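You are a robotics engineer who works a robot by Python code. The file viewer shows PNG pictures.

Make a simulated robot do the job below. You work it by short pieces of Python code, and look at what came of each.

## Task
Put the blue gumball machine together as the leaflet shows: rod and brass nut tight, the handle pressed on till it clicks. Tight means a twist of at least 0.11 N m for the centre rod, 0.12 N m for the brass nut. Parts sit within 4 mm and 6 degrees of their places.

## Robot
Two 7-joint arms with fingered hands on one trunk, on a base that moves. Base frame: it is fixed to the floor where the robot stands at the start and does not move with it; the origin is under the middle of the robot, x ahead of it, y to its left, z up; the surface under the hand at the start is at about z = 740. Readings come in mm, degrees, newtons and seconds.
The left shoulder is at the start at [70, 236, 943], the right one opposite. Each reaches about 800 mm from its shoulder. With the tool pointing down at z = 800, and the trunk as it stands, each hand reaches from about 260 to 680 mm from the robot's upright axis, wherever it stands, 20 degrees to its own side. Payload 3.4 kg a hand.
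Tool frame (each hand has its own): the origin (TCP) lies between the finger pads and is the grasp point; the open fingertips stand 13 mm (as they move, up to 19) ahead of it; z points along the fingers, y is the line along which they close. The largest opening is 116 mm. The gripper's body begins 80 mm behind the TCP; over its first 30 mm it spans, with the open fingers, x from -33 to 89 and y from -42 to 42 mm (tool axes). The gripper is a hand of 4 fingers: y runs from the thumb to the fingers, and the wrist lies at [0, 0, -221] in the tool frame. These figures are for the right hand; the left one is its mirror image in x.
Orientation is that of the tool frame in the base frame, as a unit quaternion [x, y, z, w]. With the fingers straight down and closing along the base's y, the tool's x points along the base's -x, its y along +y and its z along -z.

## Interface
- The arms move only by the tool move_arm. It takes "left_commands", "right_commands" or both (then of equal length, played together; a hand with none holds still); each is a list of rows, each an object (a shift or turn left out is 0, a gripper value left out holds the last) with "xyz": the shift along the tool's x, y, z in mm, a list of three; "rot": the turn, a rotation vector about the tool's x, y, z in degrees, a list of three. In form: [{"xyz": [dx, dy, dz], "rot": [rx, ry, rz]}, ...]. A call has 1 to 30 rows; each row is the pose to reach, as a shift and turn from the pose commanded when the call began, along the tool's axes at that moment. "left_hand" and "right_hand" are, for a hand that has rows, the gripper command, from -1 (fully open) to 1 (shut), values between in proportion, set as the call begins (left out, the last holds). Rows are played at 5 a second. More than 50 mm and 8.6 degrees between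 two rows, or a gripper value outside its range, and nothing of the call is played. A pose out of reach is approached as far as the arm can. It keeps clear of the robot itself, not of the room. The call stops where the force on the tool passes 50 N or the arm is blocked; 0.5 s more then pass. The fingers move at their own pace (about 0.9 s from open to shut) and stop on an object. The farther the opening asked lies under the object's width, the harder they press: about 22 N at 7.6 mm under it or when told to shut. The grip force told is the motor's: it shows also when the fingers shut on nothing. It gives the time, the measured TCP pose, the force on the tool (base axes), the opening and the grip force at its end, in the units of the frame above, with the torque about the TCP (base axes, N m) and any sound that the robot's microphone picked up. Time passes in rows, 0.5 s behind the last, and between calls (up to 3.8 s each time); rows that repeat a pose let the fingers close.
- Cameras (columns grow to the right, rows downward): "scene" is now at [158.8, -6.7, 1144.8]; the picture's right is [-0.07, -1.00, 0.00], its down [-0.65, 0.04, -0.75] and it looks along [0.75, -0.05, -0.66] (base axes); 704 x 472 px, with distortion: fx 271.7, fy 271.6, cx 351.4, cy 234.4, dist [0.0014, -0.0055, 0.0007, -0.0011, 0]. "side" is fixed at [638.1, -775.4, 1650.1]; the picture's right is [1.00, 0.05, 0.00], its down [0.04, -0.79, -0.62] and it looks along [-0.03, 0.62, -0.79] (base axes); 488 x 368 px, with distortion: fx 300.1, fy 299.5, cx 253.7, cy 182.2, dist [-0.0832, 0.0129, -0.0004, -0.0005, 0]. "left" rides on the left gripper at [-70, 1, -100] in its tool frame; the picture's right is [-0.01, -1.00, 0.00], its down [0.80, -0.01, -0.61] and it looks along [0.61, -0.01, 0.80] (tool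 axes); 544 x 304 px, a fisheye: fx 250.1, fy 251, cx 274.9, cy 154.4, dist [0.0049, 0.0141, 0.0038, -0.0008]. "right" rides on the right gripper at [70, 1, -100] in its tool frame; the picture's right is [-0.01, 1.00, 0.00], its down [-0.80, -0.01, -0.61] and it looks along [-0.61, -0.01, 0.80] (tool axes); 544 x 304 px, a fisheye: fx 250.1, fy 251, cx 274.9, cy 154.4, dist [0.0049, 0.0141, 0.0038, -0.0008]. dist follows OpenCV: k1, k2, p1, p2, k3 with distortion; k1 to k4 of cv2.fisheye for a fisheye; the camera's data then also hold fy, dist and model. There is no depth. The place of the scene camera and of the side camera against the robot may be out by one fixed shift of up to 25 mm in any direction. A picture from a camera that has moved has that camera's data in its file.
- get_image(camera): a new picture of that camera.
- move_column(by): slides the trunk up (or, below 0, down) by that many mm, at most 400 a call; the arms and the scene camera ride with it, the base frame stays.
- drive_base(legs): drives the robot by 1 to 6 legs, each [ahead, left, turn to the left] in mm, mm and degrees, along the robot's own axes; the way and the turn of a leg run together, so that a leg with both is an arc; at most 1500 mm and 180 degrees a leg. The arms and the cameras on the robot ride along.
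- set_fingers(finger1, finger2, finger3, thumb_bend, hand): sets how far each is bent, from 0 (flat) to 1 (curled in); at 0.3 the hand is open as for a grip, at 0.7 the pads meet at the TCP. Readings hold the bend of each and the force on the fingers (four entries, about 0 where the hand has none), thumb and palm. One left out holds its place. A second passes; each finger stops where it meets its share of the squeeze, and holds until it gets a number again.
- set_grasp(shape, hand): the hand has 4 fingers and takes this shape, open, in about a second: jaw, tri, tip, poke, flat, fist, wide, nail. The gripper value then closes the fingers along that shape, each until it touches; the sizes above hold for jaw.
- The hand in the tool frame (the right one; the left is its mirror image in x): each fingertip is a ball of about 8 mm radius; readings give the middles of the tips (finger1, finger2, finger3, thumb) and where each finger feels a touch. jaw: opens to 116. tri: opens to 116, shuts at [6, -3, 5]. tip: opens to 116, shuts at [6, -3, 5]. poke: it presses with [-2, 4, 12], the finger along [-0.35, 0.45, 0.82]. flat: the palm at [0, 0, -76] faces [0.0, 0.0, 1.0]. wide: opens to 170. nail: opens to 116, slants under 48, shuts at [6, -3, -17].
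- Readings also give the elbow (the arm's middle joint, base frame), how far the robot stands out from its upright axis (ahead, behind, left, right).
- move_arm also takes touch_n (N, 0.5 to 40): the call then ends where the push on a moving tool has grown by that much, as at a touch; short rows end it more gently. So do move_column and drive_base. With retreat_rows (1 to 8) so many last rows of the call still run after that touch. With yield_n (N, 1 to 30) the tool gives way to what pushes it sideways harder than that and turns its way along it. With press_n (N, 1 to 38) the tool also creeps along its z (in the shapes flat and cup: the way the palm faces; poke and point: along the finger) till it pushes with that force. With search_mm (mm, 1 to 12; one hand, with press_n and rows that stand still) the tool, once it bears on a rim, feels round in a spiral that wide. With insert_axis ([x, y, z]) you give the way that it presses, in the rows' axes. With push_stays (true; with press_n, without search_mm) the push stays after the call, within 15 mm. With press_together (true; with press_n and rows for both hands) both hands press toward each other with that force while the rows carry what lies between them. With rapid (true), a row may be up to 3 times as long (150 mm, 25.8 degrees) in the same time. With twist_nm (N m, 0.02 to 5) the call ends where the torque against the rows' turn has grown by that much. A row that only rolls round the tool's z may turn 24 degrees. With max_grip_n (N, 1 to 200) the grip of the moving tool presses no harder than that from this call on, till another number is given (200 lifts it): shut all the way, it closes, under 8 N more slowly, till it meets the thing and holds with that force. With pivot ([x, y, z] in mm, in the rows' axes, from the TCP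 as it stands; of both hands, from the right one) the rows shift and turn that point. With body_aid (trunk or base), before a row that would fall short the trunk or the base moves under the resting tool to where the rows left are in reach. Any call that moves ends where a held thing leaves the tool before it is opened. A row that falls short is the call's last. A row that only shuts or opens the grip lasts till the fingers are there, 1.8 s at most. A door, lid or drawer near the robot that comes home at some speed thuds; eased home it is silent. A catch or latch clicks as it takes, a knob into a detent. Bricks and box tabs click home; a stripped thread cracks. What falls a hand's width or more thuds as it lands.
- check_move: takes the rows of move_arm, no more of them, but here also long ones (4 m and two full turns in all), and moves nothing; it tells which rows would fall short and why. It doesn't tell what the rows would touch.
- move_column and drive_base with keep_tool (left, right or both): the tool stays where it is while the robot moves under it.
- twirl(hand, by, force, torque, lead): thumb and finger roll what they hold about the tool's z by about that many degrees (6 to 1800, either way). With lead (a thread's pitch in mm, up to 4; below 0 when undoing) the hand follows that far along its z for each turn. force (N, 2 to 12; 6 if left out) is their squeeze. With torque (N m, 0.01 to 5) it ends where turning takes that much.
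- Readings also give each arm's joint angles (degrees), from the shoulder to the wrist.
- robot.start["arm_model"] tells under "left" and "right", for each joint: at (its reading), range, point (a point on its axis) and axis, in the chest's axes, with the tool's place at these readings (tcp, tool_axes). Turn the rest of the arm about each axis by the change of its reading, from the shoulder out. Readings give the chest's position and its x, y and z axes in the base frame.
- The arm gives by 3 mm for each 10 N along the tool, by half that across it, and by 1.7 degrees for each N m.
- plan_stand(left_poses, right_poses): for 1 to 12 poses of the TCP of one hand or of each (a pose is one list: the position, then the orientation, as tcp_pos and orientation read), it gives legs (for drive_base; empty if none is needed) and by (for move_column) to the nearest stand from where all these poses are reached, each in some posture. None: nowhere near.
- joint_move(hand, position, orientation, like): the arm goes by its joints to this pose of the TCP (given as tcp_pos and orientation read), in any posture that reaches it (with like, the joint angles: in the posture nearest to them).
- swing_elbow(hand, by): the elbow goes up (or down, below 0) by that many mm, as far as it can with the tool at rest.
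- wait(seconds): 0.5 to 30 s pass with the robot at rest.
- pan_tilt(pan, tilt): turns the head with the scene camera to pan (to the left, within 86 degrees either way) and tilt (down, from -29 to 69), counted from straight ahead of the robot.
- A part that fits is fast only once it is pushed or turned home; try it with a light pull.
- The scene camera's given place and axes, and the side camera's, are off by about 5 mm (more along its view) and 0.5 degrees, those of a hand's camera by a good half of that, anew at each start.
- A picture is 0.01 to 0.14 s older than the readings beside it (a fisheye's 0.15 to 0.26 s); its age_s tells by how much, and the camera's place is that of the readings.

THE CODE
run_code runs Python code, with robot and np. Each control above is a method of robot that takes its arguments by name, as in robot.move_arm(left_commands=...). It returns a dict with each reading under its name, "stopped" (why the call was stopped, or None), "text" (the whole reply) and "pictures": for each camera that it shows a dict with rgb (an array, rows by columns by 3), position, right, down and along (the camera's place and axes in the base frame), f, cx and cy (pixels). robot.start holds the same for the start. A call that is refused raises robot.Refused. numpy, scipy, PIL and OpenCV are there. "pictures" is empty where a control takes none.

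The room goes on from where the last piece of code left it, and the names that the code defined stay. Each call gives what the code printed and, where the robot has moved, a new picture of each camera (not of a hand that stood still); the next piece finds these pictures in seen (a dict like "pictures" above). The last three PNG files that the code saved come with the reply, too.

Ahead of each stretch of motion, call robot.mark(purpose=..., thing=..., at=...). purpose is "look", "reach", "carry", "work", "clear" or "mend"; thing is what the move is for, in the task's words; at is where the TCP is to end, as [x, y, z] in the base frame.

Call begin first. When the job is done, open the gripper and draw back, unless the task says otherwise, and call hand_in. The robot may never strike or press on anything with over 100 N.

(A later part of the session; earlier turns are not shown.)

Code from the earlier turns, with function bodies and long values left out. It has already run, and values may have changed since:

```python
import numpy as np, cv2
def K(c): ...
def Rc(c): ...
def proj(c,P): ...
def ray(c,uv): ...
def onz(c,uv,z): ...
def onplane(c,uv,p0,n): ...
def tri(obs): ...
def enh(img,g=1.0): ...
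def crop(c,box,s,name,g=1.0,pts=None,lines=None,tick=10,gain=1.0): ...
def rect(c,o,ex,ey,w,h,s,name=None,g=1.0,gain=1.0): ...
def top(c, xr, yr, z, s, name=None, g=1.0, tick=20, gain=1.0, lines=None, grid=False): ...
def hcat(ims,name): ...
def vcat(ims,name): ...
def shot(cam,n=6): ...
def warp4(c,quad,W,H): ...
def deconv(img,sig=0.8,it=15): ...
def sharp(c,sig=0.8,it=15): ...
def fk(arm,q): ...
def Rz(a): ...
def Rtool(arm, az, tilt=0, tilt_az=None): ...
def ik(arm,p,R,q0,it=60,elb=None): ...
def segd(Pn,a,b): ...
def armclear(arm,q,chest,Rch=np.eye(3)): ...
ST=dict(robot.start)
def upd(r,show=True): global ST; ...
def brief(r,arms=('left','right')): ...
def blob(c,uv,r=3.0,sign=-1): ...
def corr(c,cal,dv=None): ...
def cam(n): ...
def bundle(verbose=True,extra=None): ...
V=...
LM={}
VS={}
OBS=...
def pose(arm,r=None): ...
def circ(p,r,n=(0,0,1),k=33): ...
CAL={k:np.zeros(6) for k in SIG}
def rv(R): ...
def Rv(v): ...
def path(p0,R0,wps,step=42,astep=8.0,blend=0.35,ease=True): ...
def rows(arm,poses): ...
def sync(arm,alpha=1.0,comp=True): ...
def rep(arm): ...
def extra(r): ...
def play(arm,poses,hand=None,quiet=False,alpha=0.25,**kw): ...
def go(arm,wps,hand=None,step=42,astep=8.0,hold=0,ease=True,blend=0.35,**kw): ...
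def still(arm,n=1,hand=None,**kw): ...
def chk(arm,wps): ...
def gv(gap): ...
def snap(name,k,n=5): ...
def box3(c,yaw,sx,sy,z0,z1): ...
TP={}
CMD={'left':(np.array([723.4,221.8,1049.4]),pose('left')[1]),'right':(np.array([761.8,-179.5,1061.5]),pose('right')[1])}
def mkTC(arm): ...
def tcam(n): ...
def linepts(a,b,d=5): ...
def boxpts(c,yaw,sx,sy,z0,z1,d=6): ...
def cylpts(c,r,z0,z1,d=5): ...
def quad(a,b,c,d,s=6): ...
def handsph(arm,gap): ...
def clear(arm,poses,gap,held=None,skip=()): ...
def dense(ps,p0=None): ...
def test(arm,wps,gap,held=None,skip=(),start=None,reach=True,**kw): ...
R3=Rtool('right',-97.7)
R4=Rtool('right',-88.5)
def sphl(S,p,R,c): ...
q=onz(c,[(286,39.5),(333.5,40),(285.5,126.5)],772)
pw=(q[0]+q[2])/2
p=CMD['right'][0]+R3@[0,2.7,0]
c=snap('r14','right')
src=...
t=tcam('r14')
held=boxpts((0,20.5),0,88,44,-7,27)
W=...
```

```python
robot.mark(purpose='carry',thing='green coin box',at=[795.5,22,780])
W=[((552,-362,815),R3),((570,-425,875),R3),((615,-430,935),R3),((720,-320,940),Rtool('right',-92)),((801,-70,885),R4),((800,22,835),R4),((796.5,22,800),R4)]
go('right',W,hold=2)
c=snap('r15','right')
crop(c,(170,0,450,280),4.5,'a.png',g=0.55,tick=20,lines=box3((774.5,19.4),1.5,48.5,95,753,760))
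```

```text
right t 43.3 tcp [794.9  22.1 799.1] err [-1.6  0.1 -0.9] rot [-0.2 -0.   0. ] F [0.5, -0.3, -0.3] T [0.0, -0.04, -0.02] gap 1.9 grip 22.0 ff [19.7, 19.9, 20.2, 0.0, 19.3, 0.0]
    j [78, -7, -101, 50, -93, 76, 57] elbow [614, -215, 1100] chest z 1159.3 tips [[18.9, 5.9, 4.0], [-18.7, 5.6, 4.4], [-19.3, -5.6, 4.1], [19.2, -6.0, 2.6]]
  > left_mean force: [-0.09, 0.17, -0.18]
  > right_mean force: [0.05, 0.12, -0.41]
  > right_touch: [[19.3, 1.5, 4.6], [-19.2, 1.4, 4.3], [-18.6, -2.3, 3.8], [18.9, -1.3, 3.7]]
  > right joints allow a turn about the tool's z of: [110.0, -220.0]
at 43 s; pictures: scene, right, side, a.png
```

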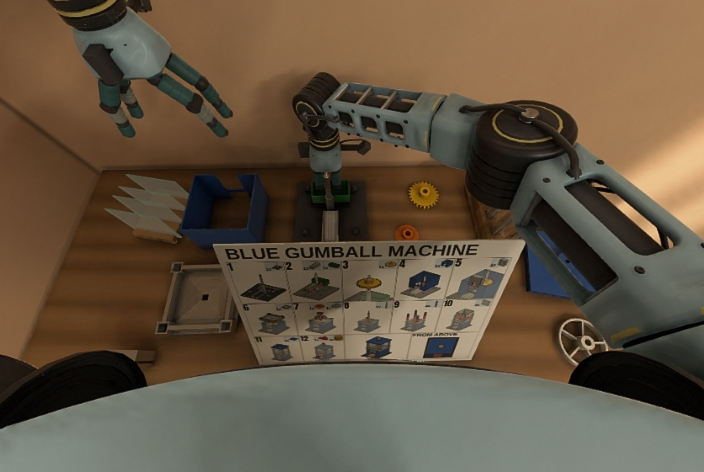

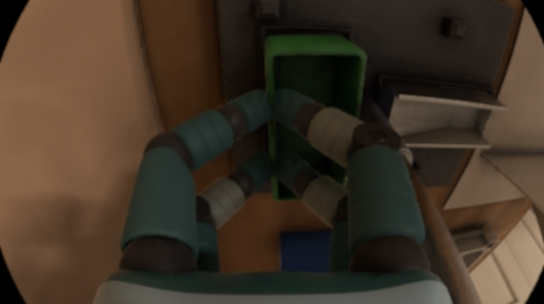

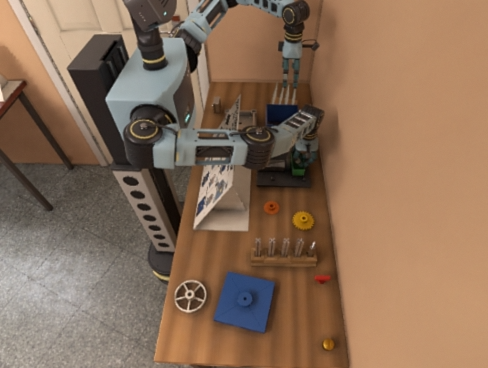

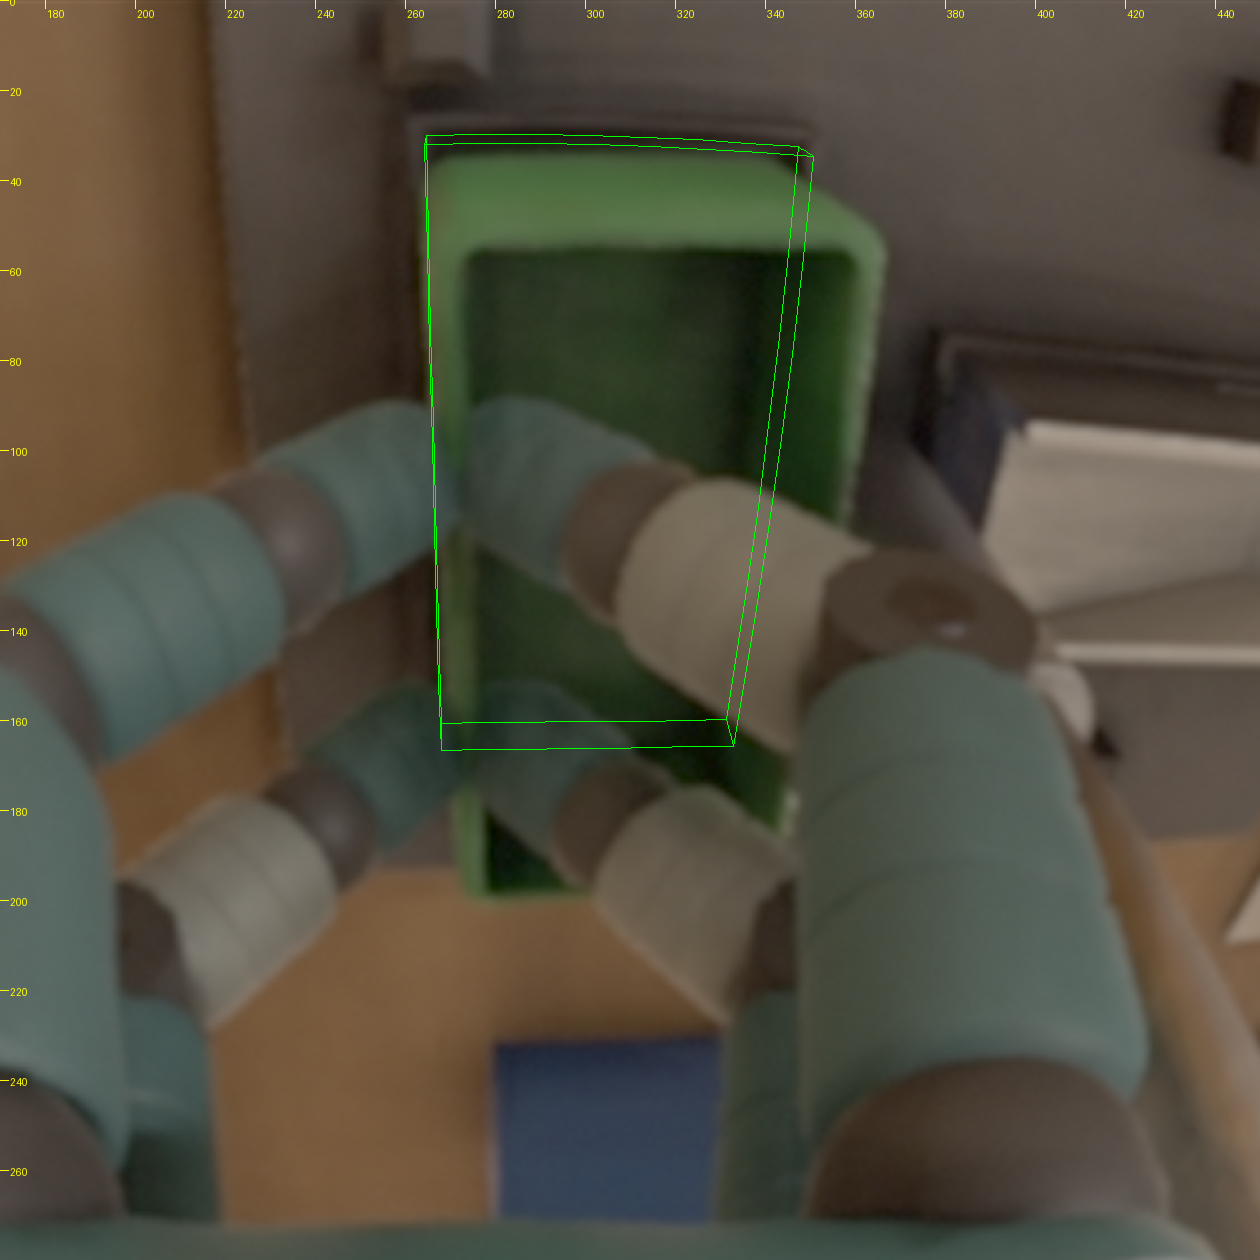

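```python
c=snap('r16','right');t=tcam('r16')
print(np.abs(V['r16'][1]['rgb']-V['r15'][1]['rgb'])[20:210,260:370].mean())
zr=799.3-760
print('pocket rim near corners',onz(t,[(262,27),(350,29.5)],zr),'side',onz(t,[(262.5,135)],zr))
print('box top',onz(t,[(263.5,50),(367,52)],-2.5),onz(t,[(272.5,200)],1))
print('box bottom',onz(t,[(264.5,34),(346,36)],30))
print(onz(c,[(262,27),(350,29.5)],760))
crop(c,(240,10,380,210),6,'a.png',g=0.5,tick=10)
```

```text
0.5960734
pocket rim near corners [[51.47 -4.29 39.3 ]
 [51.47 44.64 39.3 ]] side [[-18.92  -6.28  39.3 ]]
box top [[48.21 -2.07 -2.5 ]
 [48.75 40.25 -2.5 ]] [[-40.6   0.1   1. ]]
box bottom [[49.07 -2.69 30.  ]
 [49.11 39.94 30.  ]]
[[801.31 -30.32 760.  ]
 [752.36 -31.73 760.  ]]
at 43 s; pictures: a.png
```

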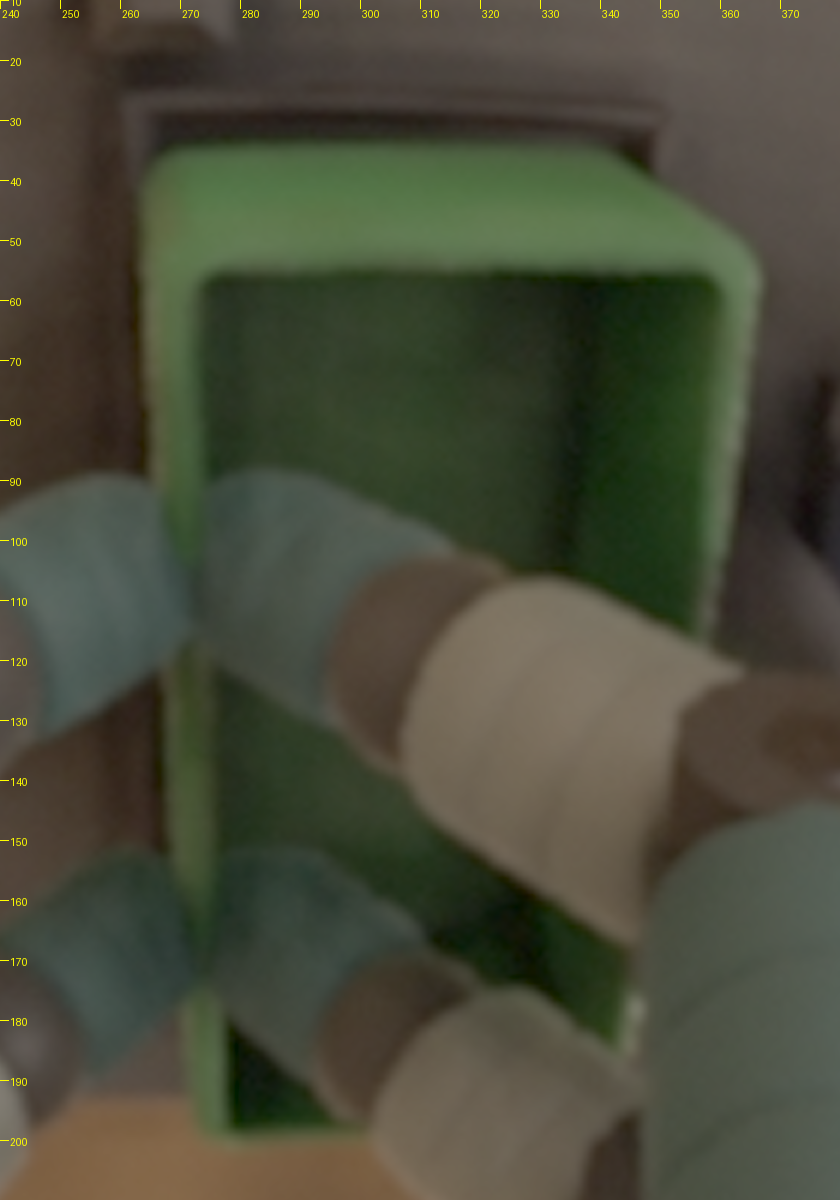

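```python
p=CMD['right'][0]+R4@[-0.7,0.7,0]
go('right',[((p[0],p[1],794),R4),((p[0],p[1],774),R4)],step=3,ease=False,touch_n=5)
c=snap('r17','right')
crop(c,(240,10,380,220),5,'a.png',g=0.5,tick=10)
```

```text
right t 45.2 tcp [796.5  22.3 786. ] err [ 1.1 -0.4 12. ] rot [-0.2  0.2 -0. ] F [-0.8, -0.1, -1.2] T [-0.02, 0.08, -0.03] gap 1.9 grip 22.6 ff [20.3, 20.5, 21.2, 0.0, 18.4, 0.0]
    j [77, -8, -101, 47, -94, 74, 56] elbow [609, -207, 1094] chest z 1159.3 tips [[18.9, 5.9, 4.0], [-18.7, 5.6, 4.4], [-19.3, -5.6, 4.1], [19.2, -6.0, 2.6]]
STOPPED: stopped in row 7 (right hand): the force on the tool changed by as much as was asked; the commanded pose now lies on the row's line, as far along as the tool got
  > right_touch: [[18.9, 0.5, 3.8], [-19.1, 0.8, 3.4], [-18.6, -2.7, 3.8], [18.4, -1.0, 2.9]]
  > right joints allow a turn about the tool's z of: [110.0, -220.0]
at 45 s; pictures: scene, right, side, a.png
```

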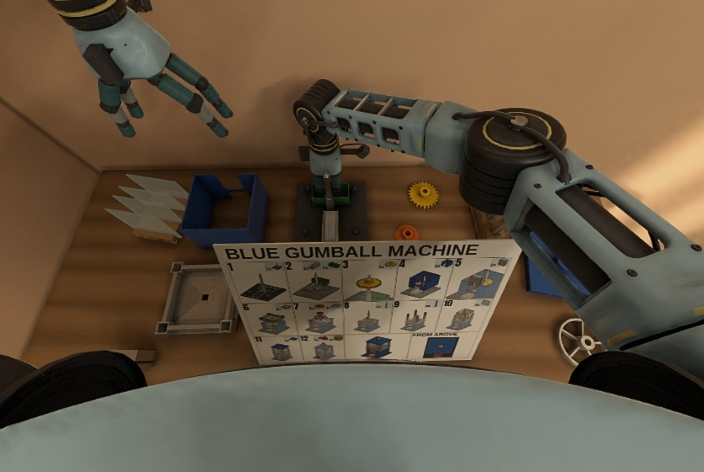

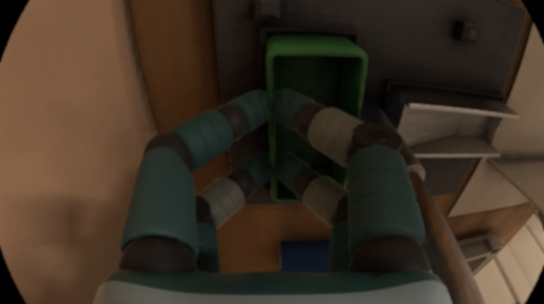

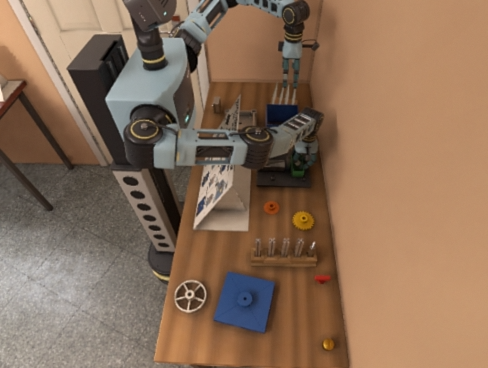

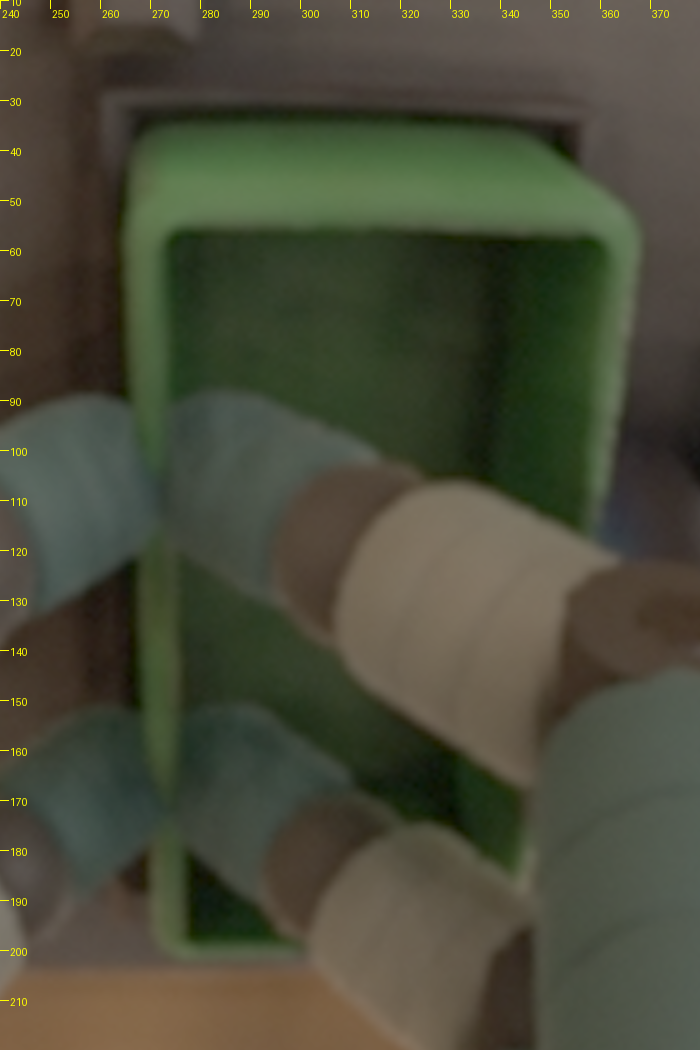

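```python
p=CMD['right'][0]
go('right',[((p[0],p[1],780),CMD['right'][1])],step=2,ease=False,touch_n=9)
robot.mark(purpose='clear',thing='green coin box',at=[797,10,850])
still('right',1,hand=gv(16),quiet=True)
go('right',[((p[0]+1,p[1],815),R4),((799,-15,850),R4)],hold=2)
c=snap('r18','right')
crop(c,(200,0,480,230),4.5,'a.png',g=0.55,tick=20,lines=box3((774.5,19.4),1.5,43.2,88,753,786))
```

```text
right t 46.5 tcp [796.6  22.4 785.8] err [0.1 0.1 5.8] rot [ 0. -0.  0.] F [-0.5, -3.0, 1.2] T [-0.04, 0.09, -0.04] gap 1.9 grip 21.9 ff [20.7, 20.9, 21.6, 0.1, 18.8, 0.0]
    j [77, -8, -101, 47, -94, 74, 56] elbow [609, -207, 1094] chest z 1159.2 tips [[18.9, 5.9, 4.0], [-18.7, 5.6, 4.4], [-19.3, -5.6, 4.1], [19.2, -6.0, 2.6]]
STOPPED: stopped in row 3 (right hand): the force on the tool changed by as much as was asked; the commanded pose now lies on the row's line, as far along as the tool got
  > right_touch: [[19.5, 0.8, 3.3], [-18.9, 1.7, 4.8], [-19.1, -2.9, 3.8], [19.2, -1.5, 3.3]]
  > right joints allow a turn about the tool's z of: [110.0, -220.0]
  > left_mean force: [0.19, 0.12, 0.0]
  > right_mean force: [-0.9, -1.57, 1.36]
  > right joints allow a turn about the tool's z of: [110.0, -220.0]
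right t 49.0 tcp [798.3 -14.6 850. ] err [-0.7  0.4  0. ] rot [-0.2 -0.2  0.1] F [1.0, 0.3, 0.7] T [0.01, -0.03, 0.0] gap 16.9 grip 0.0 ff [0.0, 0.0, 0.0, 0.1, 0.0, 0.0]
    j [84, 4, -98, 65, -92, 80, 60] elbow [626, -263, 1128] chest z 1159.3 tips [[18.7, 18.2, 3.9], [-18.9, 16.0, 5.1], [-19.3, -15.8, 4.7], [19.4, -16.5, 4.3]]
  > left_mean force: [0.16, -0.09, -0.13]
  > right_mean force: [0.0, -0.24, 0.36]
  > right joints allow a turn about the tool's z of: [110.0, -230.0]
at 49 s; pictures: scene, right, side, a.png
```

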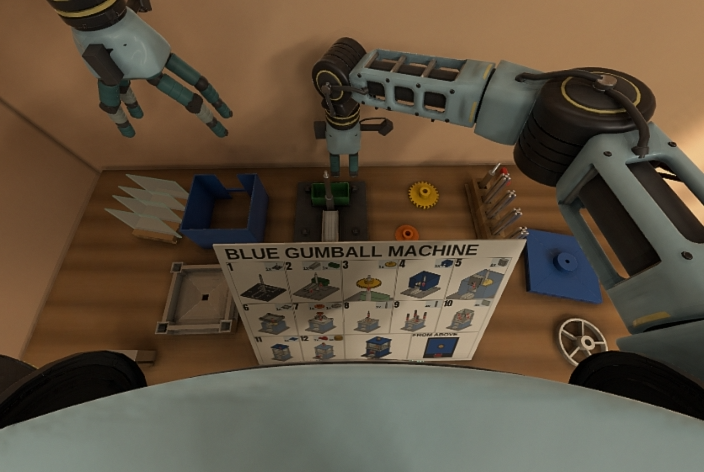

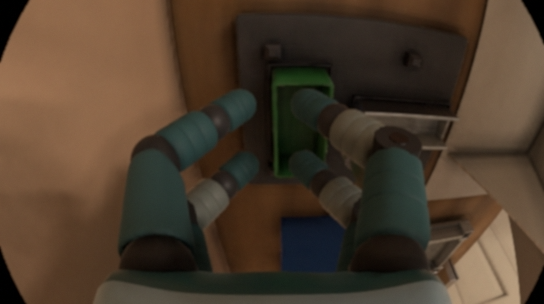

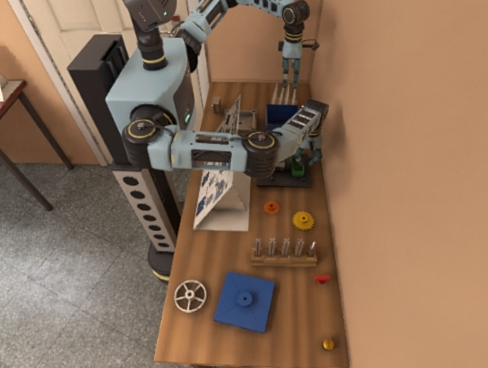

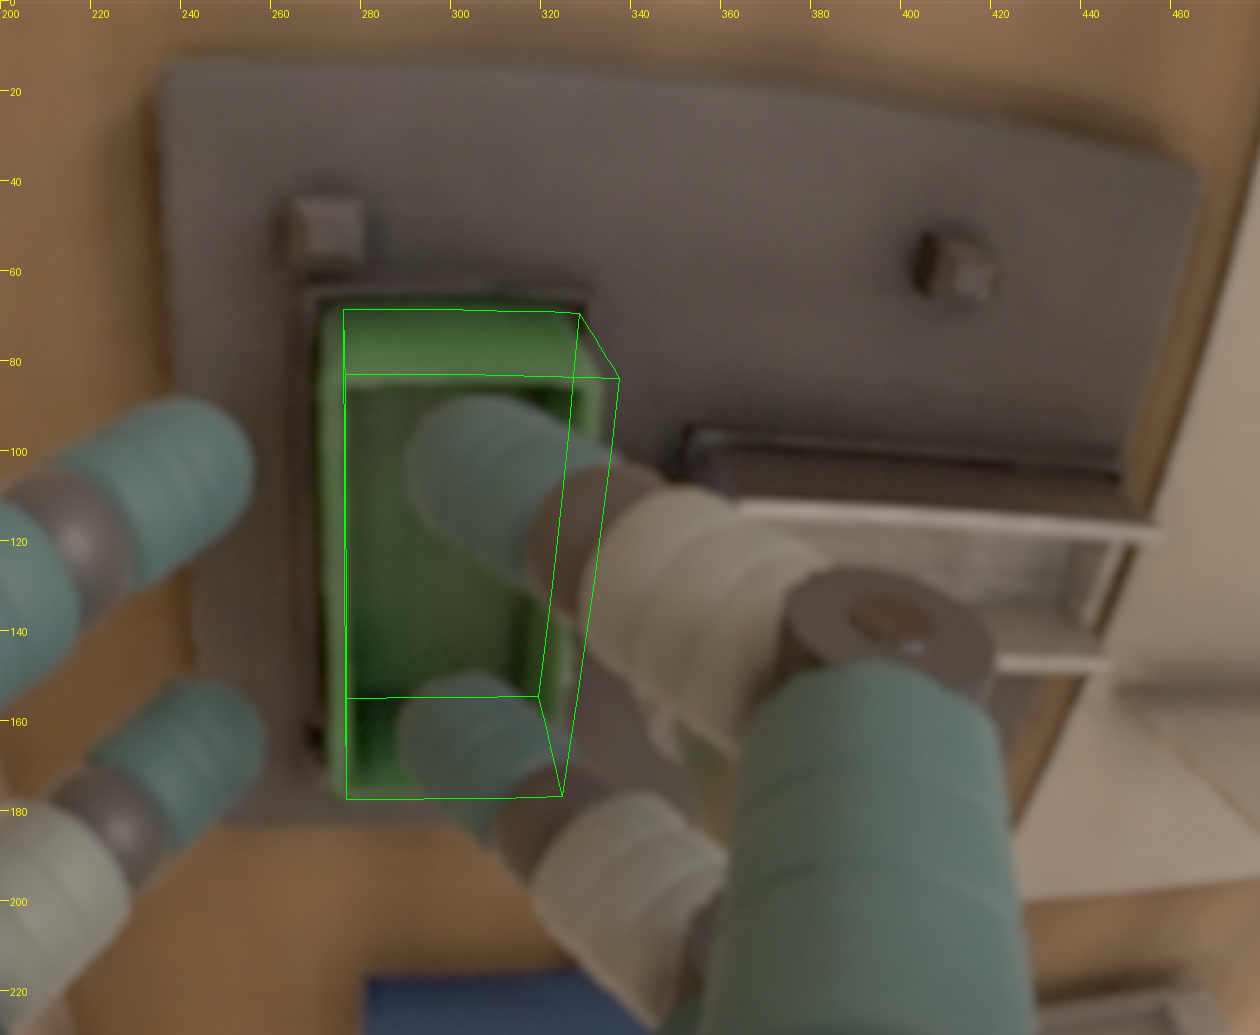

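```python
robot.mark(purpose='reach',thing='yellow gear',at=[790,-216.5,762])
go('right',[((790,-216.5,830),R4)],hand=gv(60),quiet=True)
r=robot.set_grasp(shape='tri',hand='right');upd(r,False);rep('right');extra(r)
c=snap('r19','right')
crop(c,(80,0,470,304),3.5,'a.png',g=0.7,tick=20,lines=[circ(LM['gear'],13),circ(LM['gear']-[0,0,15],40)])
```

```text
> right joints allow a turn about the tool's z of: [120.0, -220.0]
right t 52.5 tcp [ 789.1 -217.7  830.2] err [-0.7 -0.9  0.2] rot [-0.1 -0.1  0.1] F [-0.1, 0.6, 0.8] T [0.0, -0.03, -0.01] gap 115.1 grip 0.1 ff [0.1, 0.0, 0.1, 0.1, 0.1, 0.1]
    j [84, 40, -101, 90, -95, 75, 50] elbow [581, -431, 1130] chest z 1159.9 tips [[18.9, 64.7, 5.0], [-19.8, 64.9, 4.6], [-19.4, -65.0, 4.9], [19.4, -64.7, 4.2]]
at 52 s; pictures: scene, right, side, a.png
```

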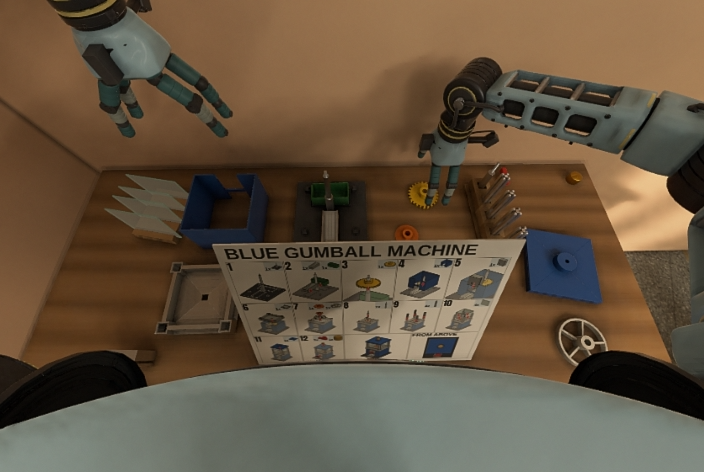

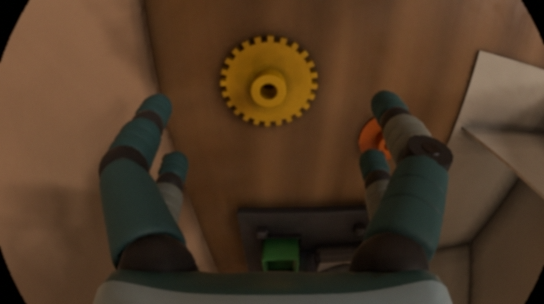

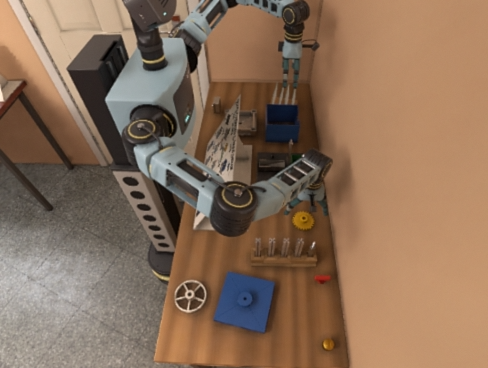

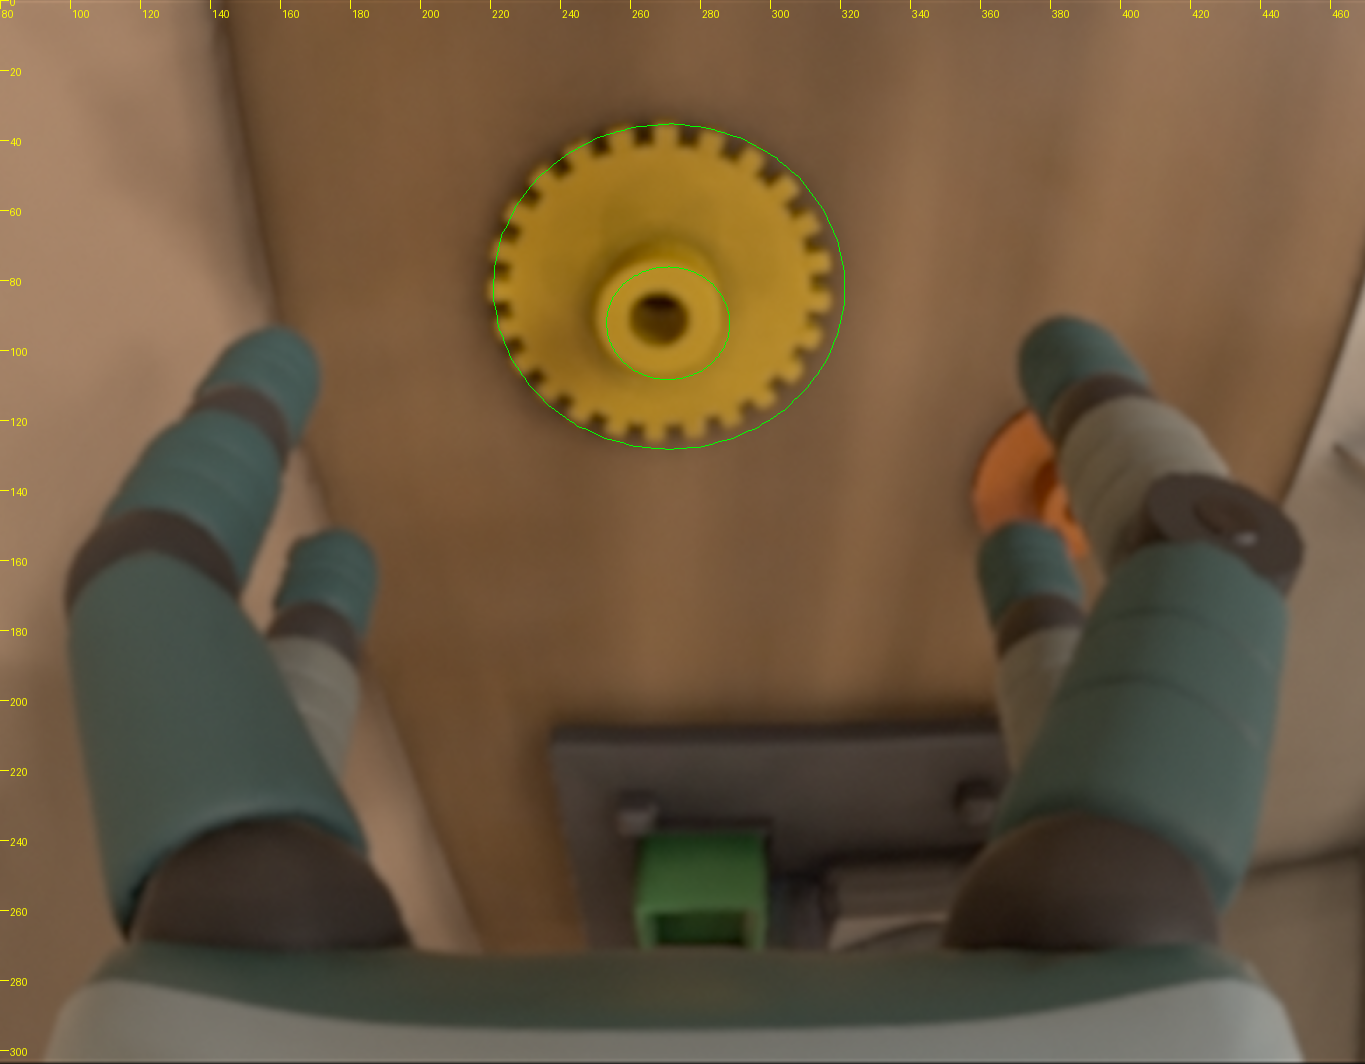

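```python
OBS['r19']=dict(gear=(268.3,91,0.3),bFR=(237,212,0.7),pFR=(261.7,234,0.7))
OBS['r18']=dict(bFR=(236.3,14.3,1),bNR=(467,37.5,0.7),pFR=(272,53,0.7),pNR=(414.5,60.5,0.7))
go('right',[((791,-212,790),R4)],hand=gv(44),hold=2)
c=snap('r20','right')
crop(c,(80,0,470,304),3,'a.png',g=0.7,tick=20,lines=[circ(LM['gear'],13),circ(LM['gear']-[0,0,15],40)])
```

```text
right t 54.1 tcp [ 791.6 -212.9  790. ] err [ 0.6 -0.9  0. ] rot [-0.2 -0.2  0.1] F [0.3, -0.1, -0.5] T [-0.01, 0.0, 0.0] gap 41.0 grip 0.0 ff [0.1, 0.0, 0.0, 0.0, 0.0, 0.0]
    j [80, 37, -102, 86, -97, 71, 49] elbow [586, -413, 1113] chest z 1159.9 tips [[19.0, 27.7, 3.9], [-19.4, 27.2, 4.1], [-18.9, -27.9, 3.4], [18.0, -27.0, 3.4]]
  > left_mean force: [-0.08, -0.11, 0.05]
  > right_mean force: [-0.08, 0.29, 0.14]
  > right joints allow a turn about the tool's z of: [120.0, -220.0]
at 54 s; pictures: scene, right, side, a.png
```

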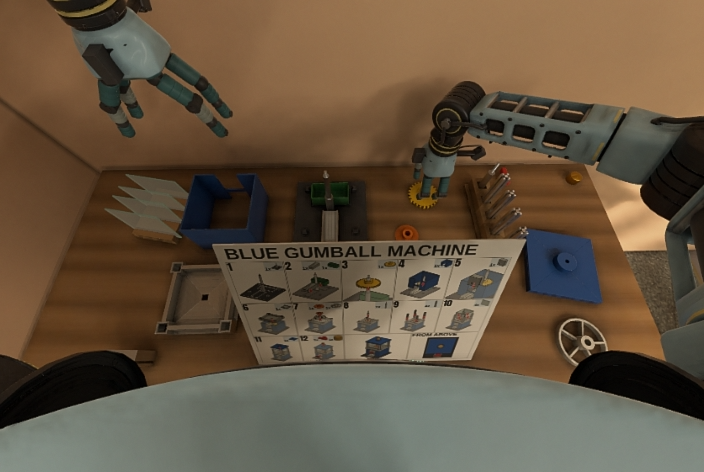

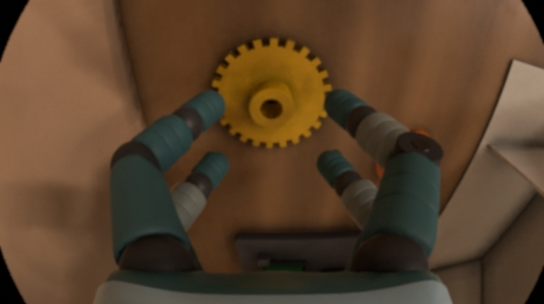

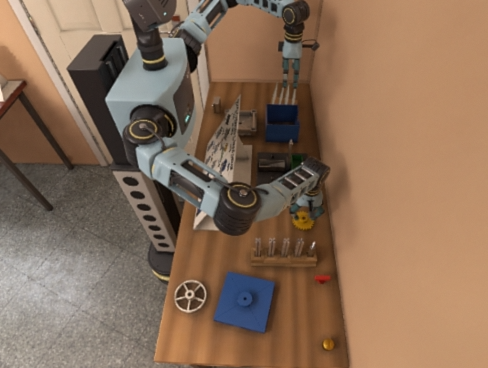

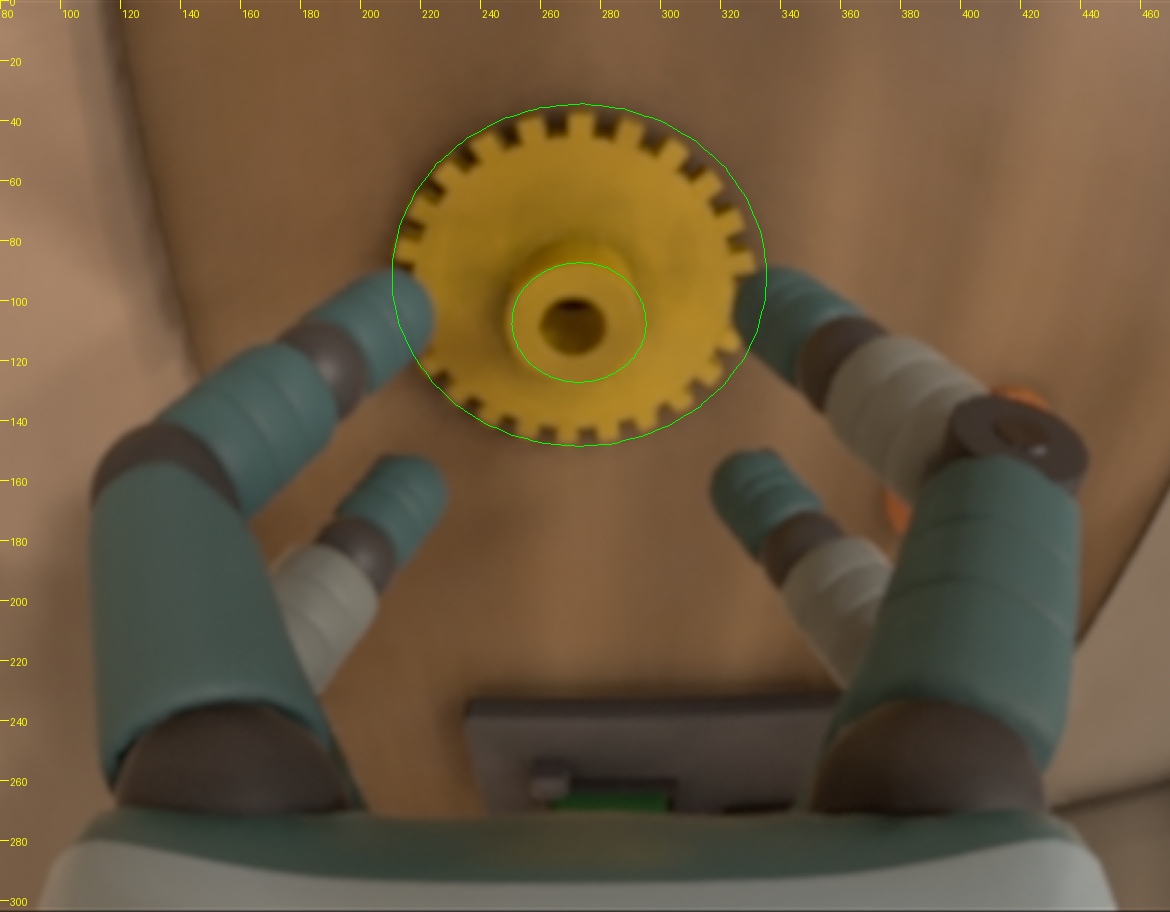

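```python
src=open('ba.py').read()
src=src.replace("        for l,(p,s) in PRI.items():","        for arm,uv,z,k,val,sg in TOBS:\n            i=ks.index(arm);out.append(np.array([(onz(corr(NOM[arm],x[6*i:6*i+6]),np.array(uv,float),z)[:,k].mean()-val)/sg]))\n        for l,(p,s) in PRI.items():")
open('ba.py','w').write(src);exec(src)
NOM={}
for arm in ['left','right']:
    keep=CAL[arm].copy();CAL[arm]=np.zeros(6);NOM[arm]=mkTC(arm);CAL[arm]=keep
    print(arm,np.mean([TP[n][2][1].T@(V[n][1]['position']-TP[n][2][0]) for n in TP if V[n][0]==arm] or [0],0))
TOBS=[('right',[(225.5,47),(318.5,46.5),(302.5,214),(243.5,215)],-4.3,1,0,0.3),('right',[(266.5,100),(274.5,100),(269.5,170),(276,170)],-7,1,-0.1,0.3)]
OBS['r20']=dict(gear=(271,108.7,0.3),bFR=(235.3,239.5,0.7),pFR=(263.3,262,0.7))
OBS['r11']=dict(gear=blob(cam('r11'),(90,176),3.5)+(0.4,),org=blob(cam('r11'),(94,90),4)+(0.4,))
OBS['r12']=dict(org=(215.5,216,0.6),lNL=(279.5,11.3,0.6),BFR=(251.8,150,0.6))
OBS['r13']=dict(BFR=(234.5,194.7,0.6));OBS['r14']=dict(BFR=(227,221,0.6))
for n in OBS:
    if n[0] in 'lr': VS[n]=(1.1,0.15)
B=bundle(1)
for l in ['gear','org','tip','pFR','bFR','bNR']:print(l,B[l])
t=tcam('r20');print(onz(t,[(271,108.7),(248.5,108.7),(293.5,108.7)],790-LM['gear'][2]))
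```

```text
left 0.0
right [ 69.89   0.19 -99.29]
scene [-1.48, 0.2, -2.83, -0.17, 0.0, 0.13] +- [3.11, 2.2, 2.44, 0.15, 0.14, 0.11]
side [-2.83, 1.85, 0.84, -0.02, -0.23, 0.24] +- [3.27, 3.17, 2.73, 0.15, 0.17, 0.14]
left [1.55, -3.3, 0.19, 0.01, 0.02, 0.23] +- [1.22, 1.44, 1.2, 0.19, 0.16, 0.15]
right [0.56, -0.14, -1.86, 0.25, -0.36, -0.27] +- [0.34, 1.06, 1.31, 0.15, 0.12, 0.12]
shift [5.85, 3.36, 12.98, -0.0, 0.0, -0.0] +- [2.26, 3.28, 2.65, 0.01, 0.01, 0.01]
r1 [0.27, 0.29, -0.51, -0.04, -0.02, 0.06] {'hFR': [-1.2, -0.5], 'lFL': [-0.9, 0.4]}
r0 [-0.18, 0.68, -0.18, -0.01, 0.09, 0.01] {'TL': [-1.3, -0.0]}
r6 [-0.56, -0.68, 0.06, -0.02, 0.03, -0.12] {'bNR': [-0.3, 1.6]}
r12 [0.05, -0.47, 0.23, -0.0, -0.01, -0.06] {'org': [-0.9, 0.1]}
gear (array([ 792.05, -216.56,  761.29]), array([0.56, 0.71, 1.68]))
org (array([ 678.39, -165.39,  753.89]), array([0.6 , 0.73, 1.62]))
tip (array([738.44,  18.27, 909.98]), array([0.95, 0.91, 1.64]))
pFR (array([799.79, -37.88, 761.12]), array([0.81, 1.3 , 2.12]))
bFR (array([827.71, -66.92, 751.8 ]), array([0.79, 0.98, 1.93]))
bNR (array([621.2 , -72.3 , 751.92]), array([0.93, 1.  , 1.92]))
[[  4.99  -0.67  28.71]
 [  5.26 -13.74  28.71]
 [  4.87  12.39  28.71]]
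at 54 s; pictures: none, as the robot has not moved
```

```python
p=CMD['right'][0]+R4@[-14,-0.7,0]
robot.mark(purpose='reach',thing='yellow gear',at=[p[0],p[1],758])
go('right',[((p[0],p[1],772),R4)],step=18,quiet=True)
go('right',[((p[0],p[1],757.5),R4)],step=4,ease=False,touch_n=2)
c=snap('r21','right');t=tcam('r21')
b=blob(c,proj(t,[19,0,-3])[0],12);print(b,onz(t,b,ST['right_tcp_pos'][2]-761.3))
crop(c,(160,0,390,220),4,'a.png',g=0.7,tick=20)
```

```text
> right joints allow a turn about the tool's z of: [120.0, -220.0]
right t 56.6 tcp [ 790.6 -196.8  760.9] err [-0.9  1.4  3.4] rot [-0.1 -0.1  0.1] F [-0.3, 0.0, 0.0] T [-0.01, -0.01, -0.01] gap 44.1 grip 0.0 ff [0.0, 0.0, 0.0, 0.0, 0.1, 0.0]
    j [77, 33, -103, 81, -99, 69, 50] elbow [591, -400, 1100] chest z 1159.9 tips [[18.9, 30.4, 5.0], [-19.0, 30.2, 5.1], [-18.9, -30.5, 5.2], [18.8, -30.2, 3.7]]
STOPPED: stopped in row 4 (right hand): the force on the tool changed by as much as was asked; the commanded pose now lies on the row's line, as far along as the tool got
  > right joints allow a turn about the tool's z of: [120.0, -220.0]
(np.float64(271.45), np.float64(103.57)) [[22.4   0.04 -0.4 ]]
at 57 s; pictures: scene, right, side, a.png
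```

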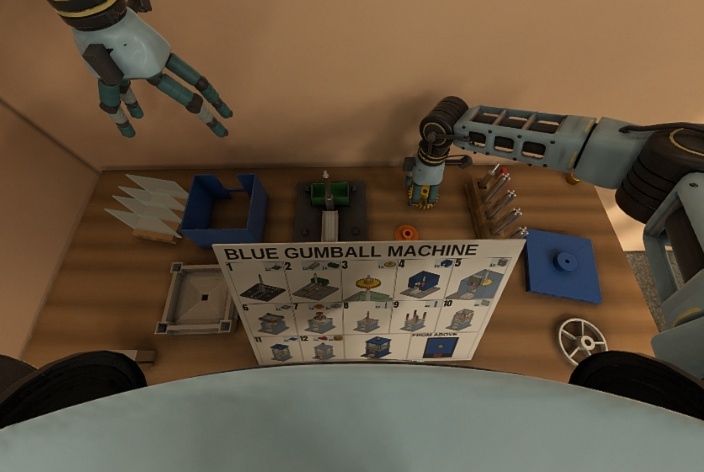

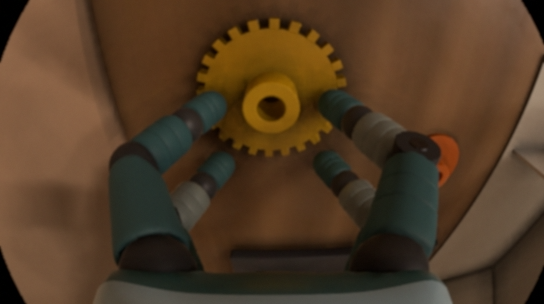

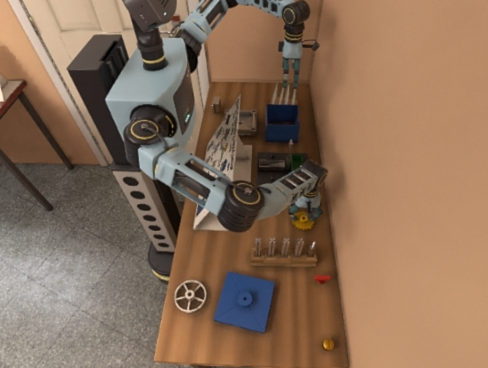

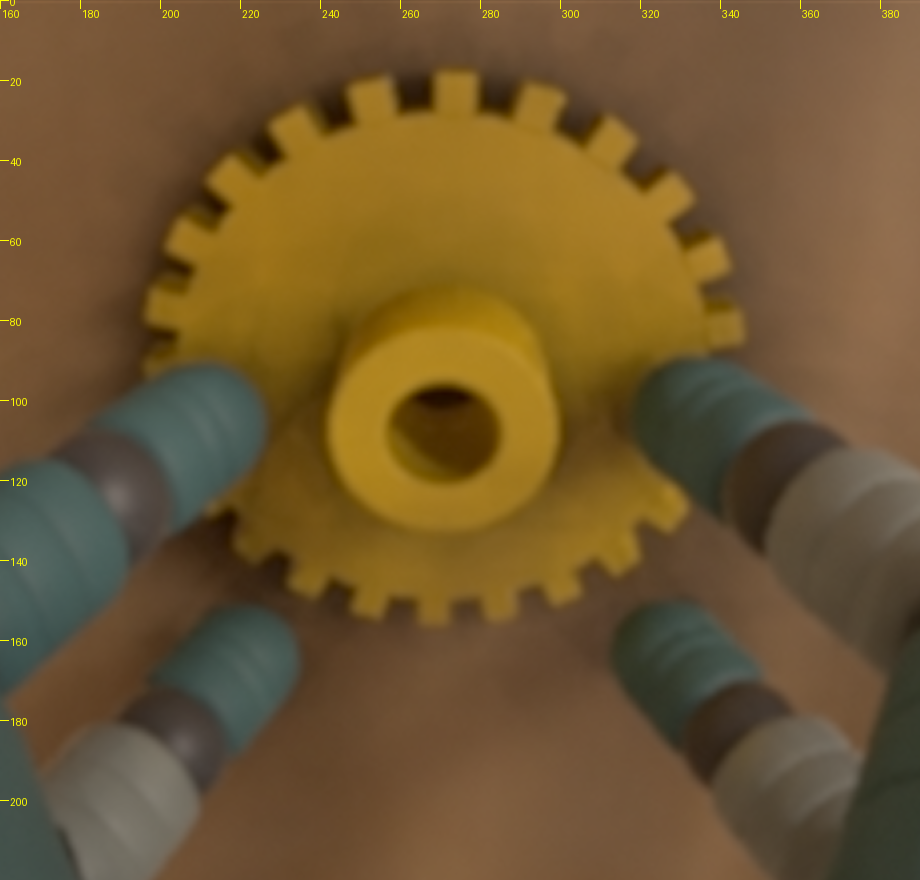

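```python
print(onz(t,[(270.8,107.3),(241.8,107.3),(299.8,107.3)],-0.5))
p=CMD['right'][0]+R4@[1.5,0,1.2]
play('right',[(p,R4)],quiet=True)
still('right',1,hand=1,max_grip_n=10)
c1=snap('r22','right')
robot.mark(purpose='carry',thing='yellow gear',at=[738,37,840])
go('right',[(p+[0,0,25],R4)],step=8,hold=1)
c2=snap('r23','right')
hcat([crop(x,(180,0,370,200),4,None,g=0.7,tick=20) for x in (c1,c2)],'a.png')
```

```text
[[ 20.6   -0.28  -0.5 ]
 [ 20.9  -13.32  -0.5 ]
 [ 20.51  12.74  -0.5 ]]
  > right_touch: [[18.4, 32.4, 14.0], -, -, -]
  > right joints allow a turn about the tool's z of: [120.0, -220.0]
right t 58.6 tcp [ 792.1 -198.6  761.8] err [ 1.1 -0.2  1.7] rot [ 0.1 -0.2 -0.1] F [0.4, 0.6, 1.9] T [-0.04, 0.0, -0.03] gap 19.4 grip 6.8 ff [3.3, 0.1, 0.0, 0.1, 3.0, 0.1]
    j [77, 33, -103, 81, -99, 68, 50] elbow [590, -401, 1098] chest z 1160.0 tips [[18.9, 20.6, 5.1], [-18.6, 17.3, 4.8], [-19.4, -16.5, 4.8], [18.8, -19.0, 5.0]]
  > left_mean force: [0.14, 0.05, 0.11]
  > right_mean force: [0.25, 0.43, 1.98]
  > right_touch: [[18.5, 17.4, 8.3], -, -, [18.8, -14.5, 7.2]]
  > right joints allow a turn about the tool's z of: [120.0, -220.0]
right t 60.0 tcp [ 790.9 -198.9  783.7] err [ 0.3 -0.6 -1. ] rot [ 0.4 -0.1 -0.4] F [0.1, 0.7, -0.8] T [0.03, -0.01, 0.04] gap 16.8 grip 4.7 ff [4.8, 0.0, 0.0, 0.0, 4.8, 0.1]
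    j [79, 35, -102, 84, -98, 71, 51] elbow [586, -409, 1107] chest z 1159.9 tips [[19.0, 19.3, 4.9], [-19.1, 7.6, 1.5], [-19.0, -7.9, 2.0], [18.8, -17.8, 5.2]]
  > right_touch: [[17.5, 13.2, 5.4], -, -, [18.2, -12.3, 5.1]]
  > right joints allow a turn about the tool's z of: [120.0, -220.0]
at 60 s; pictures: scene, right, side, a.png
```

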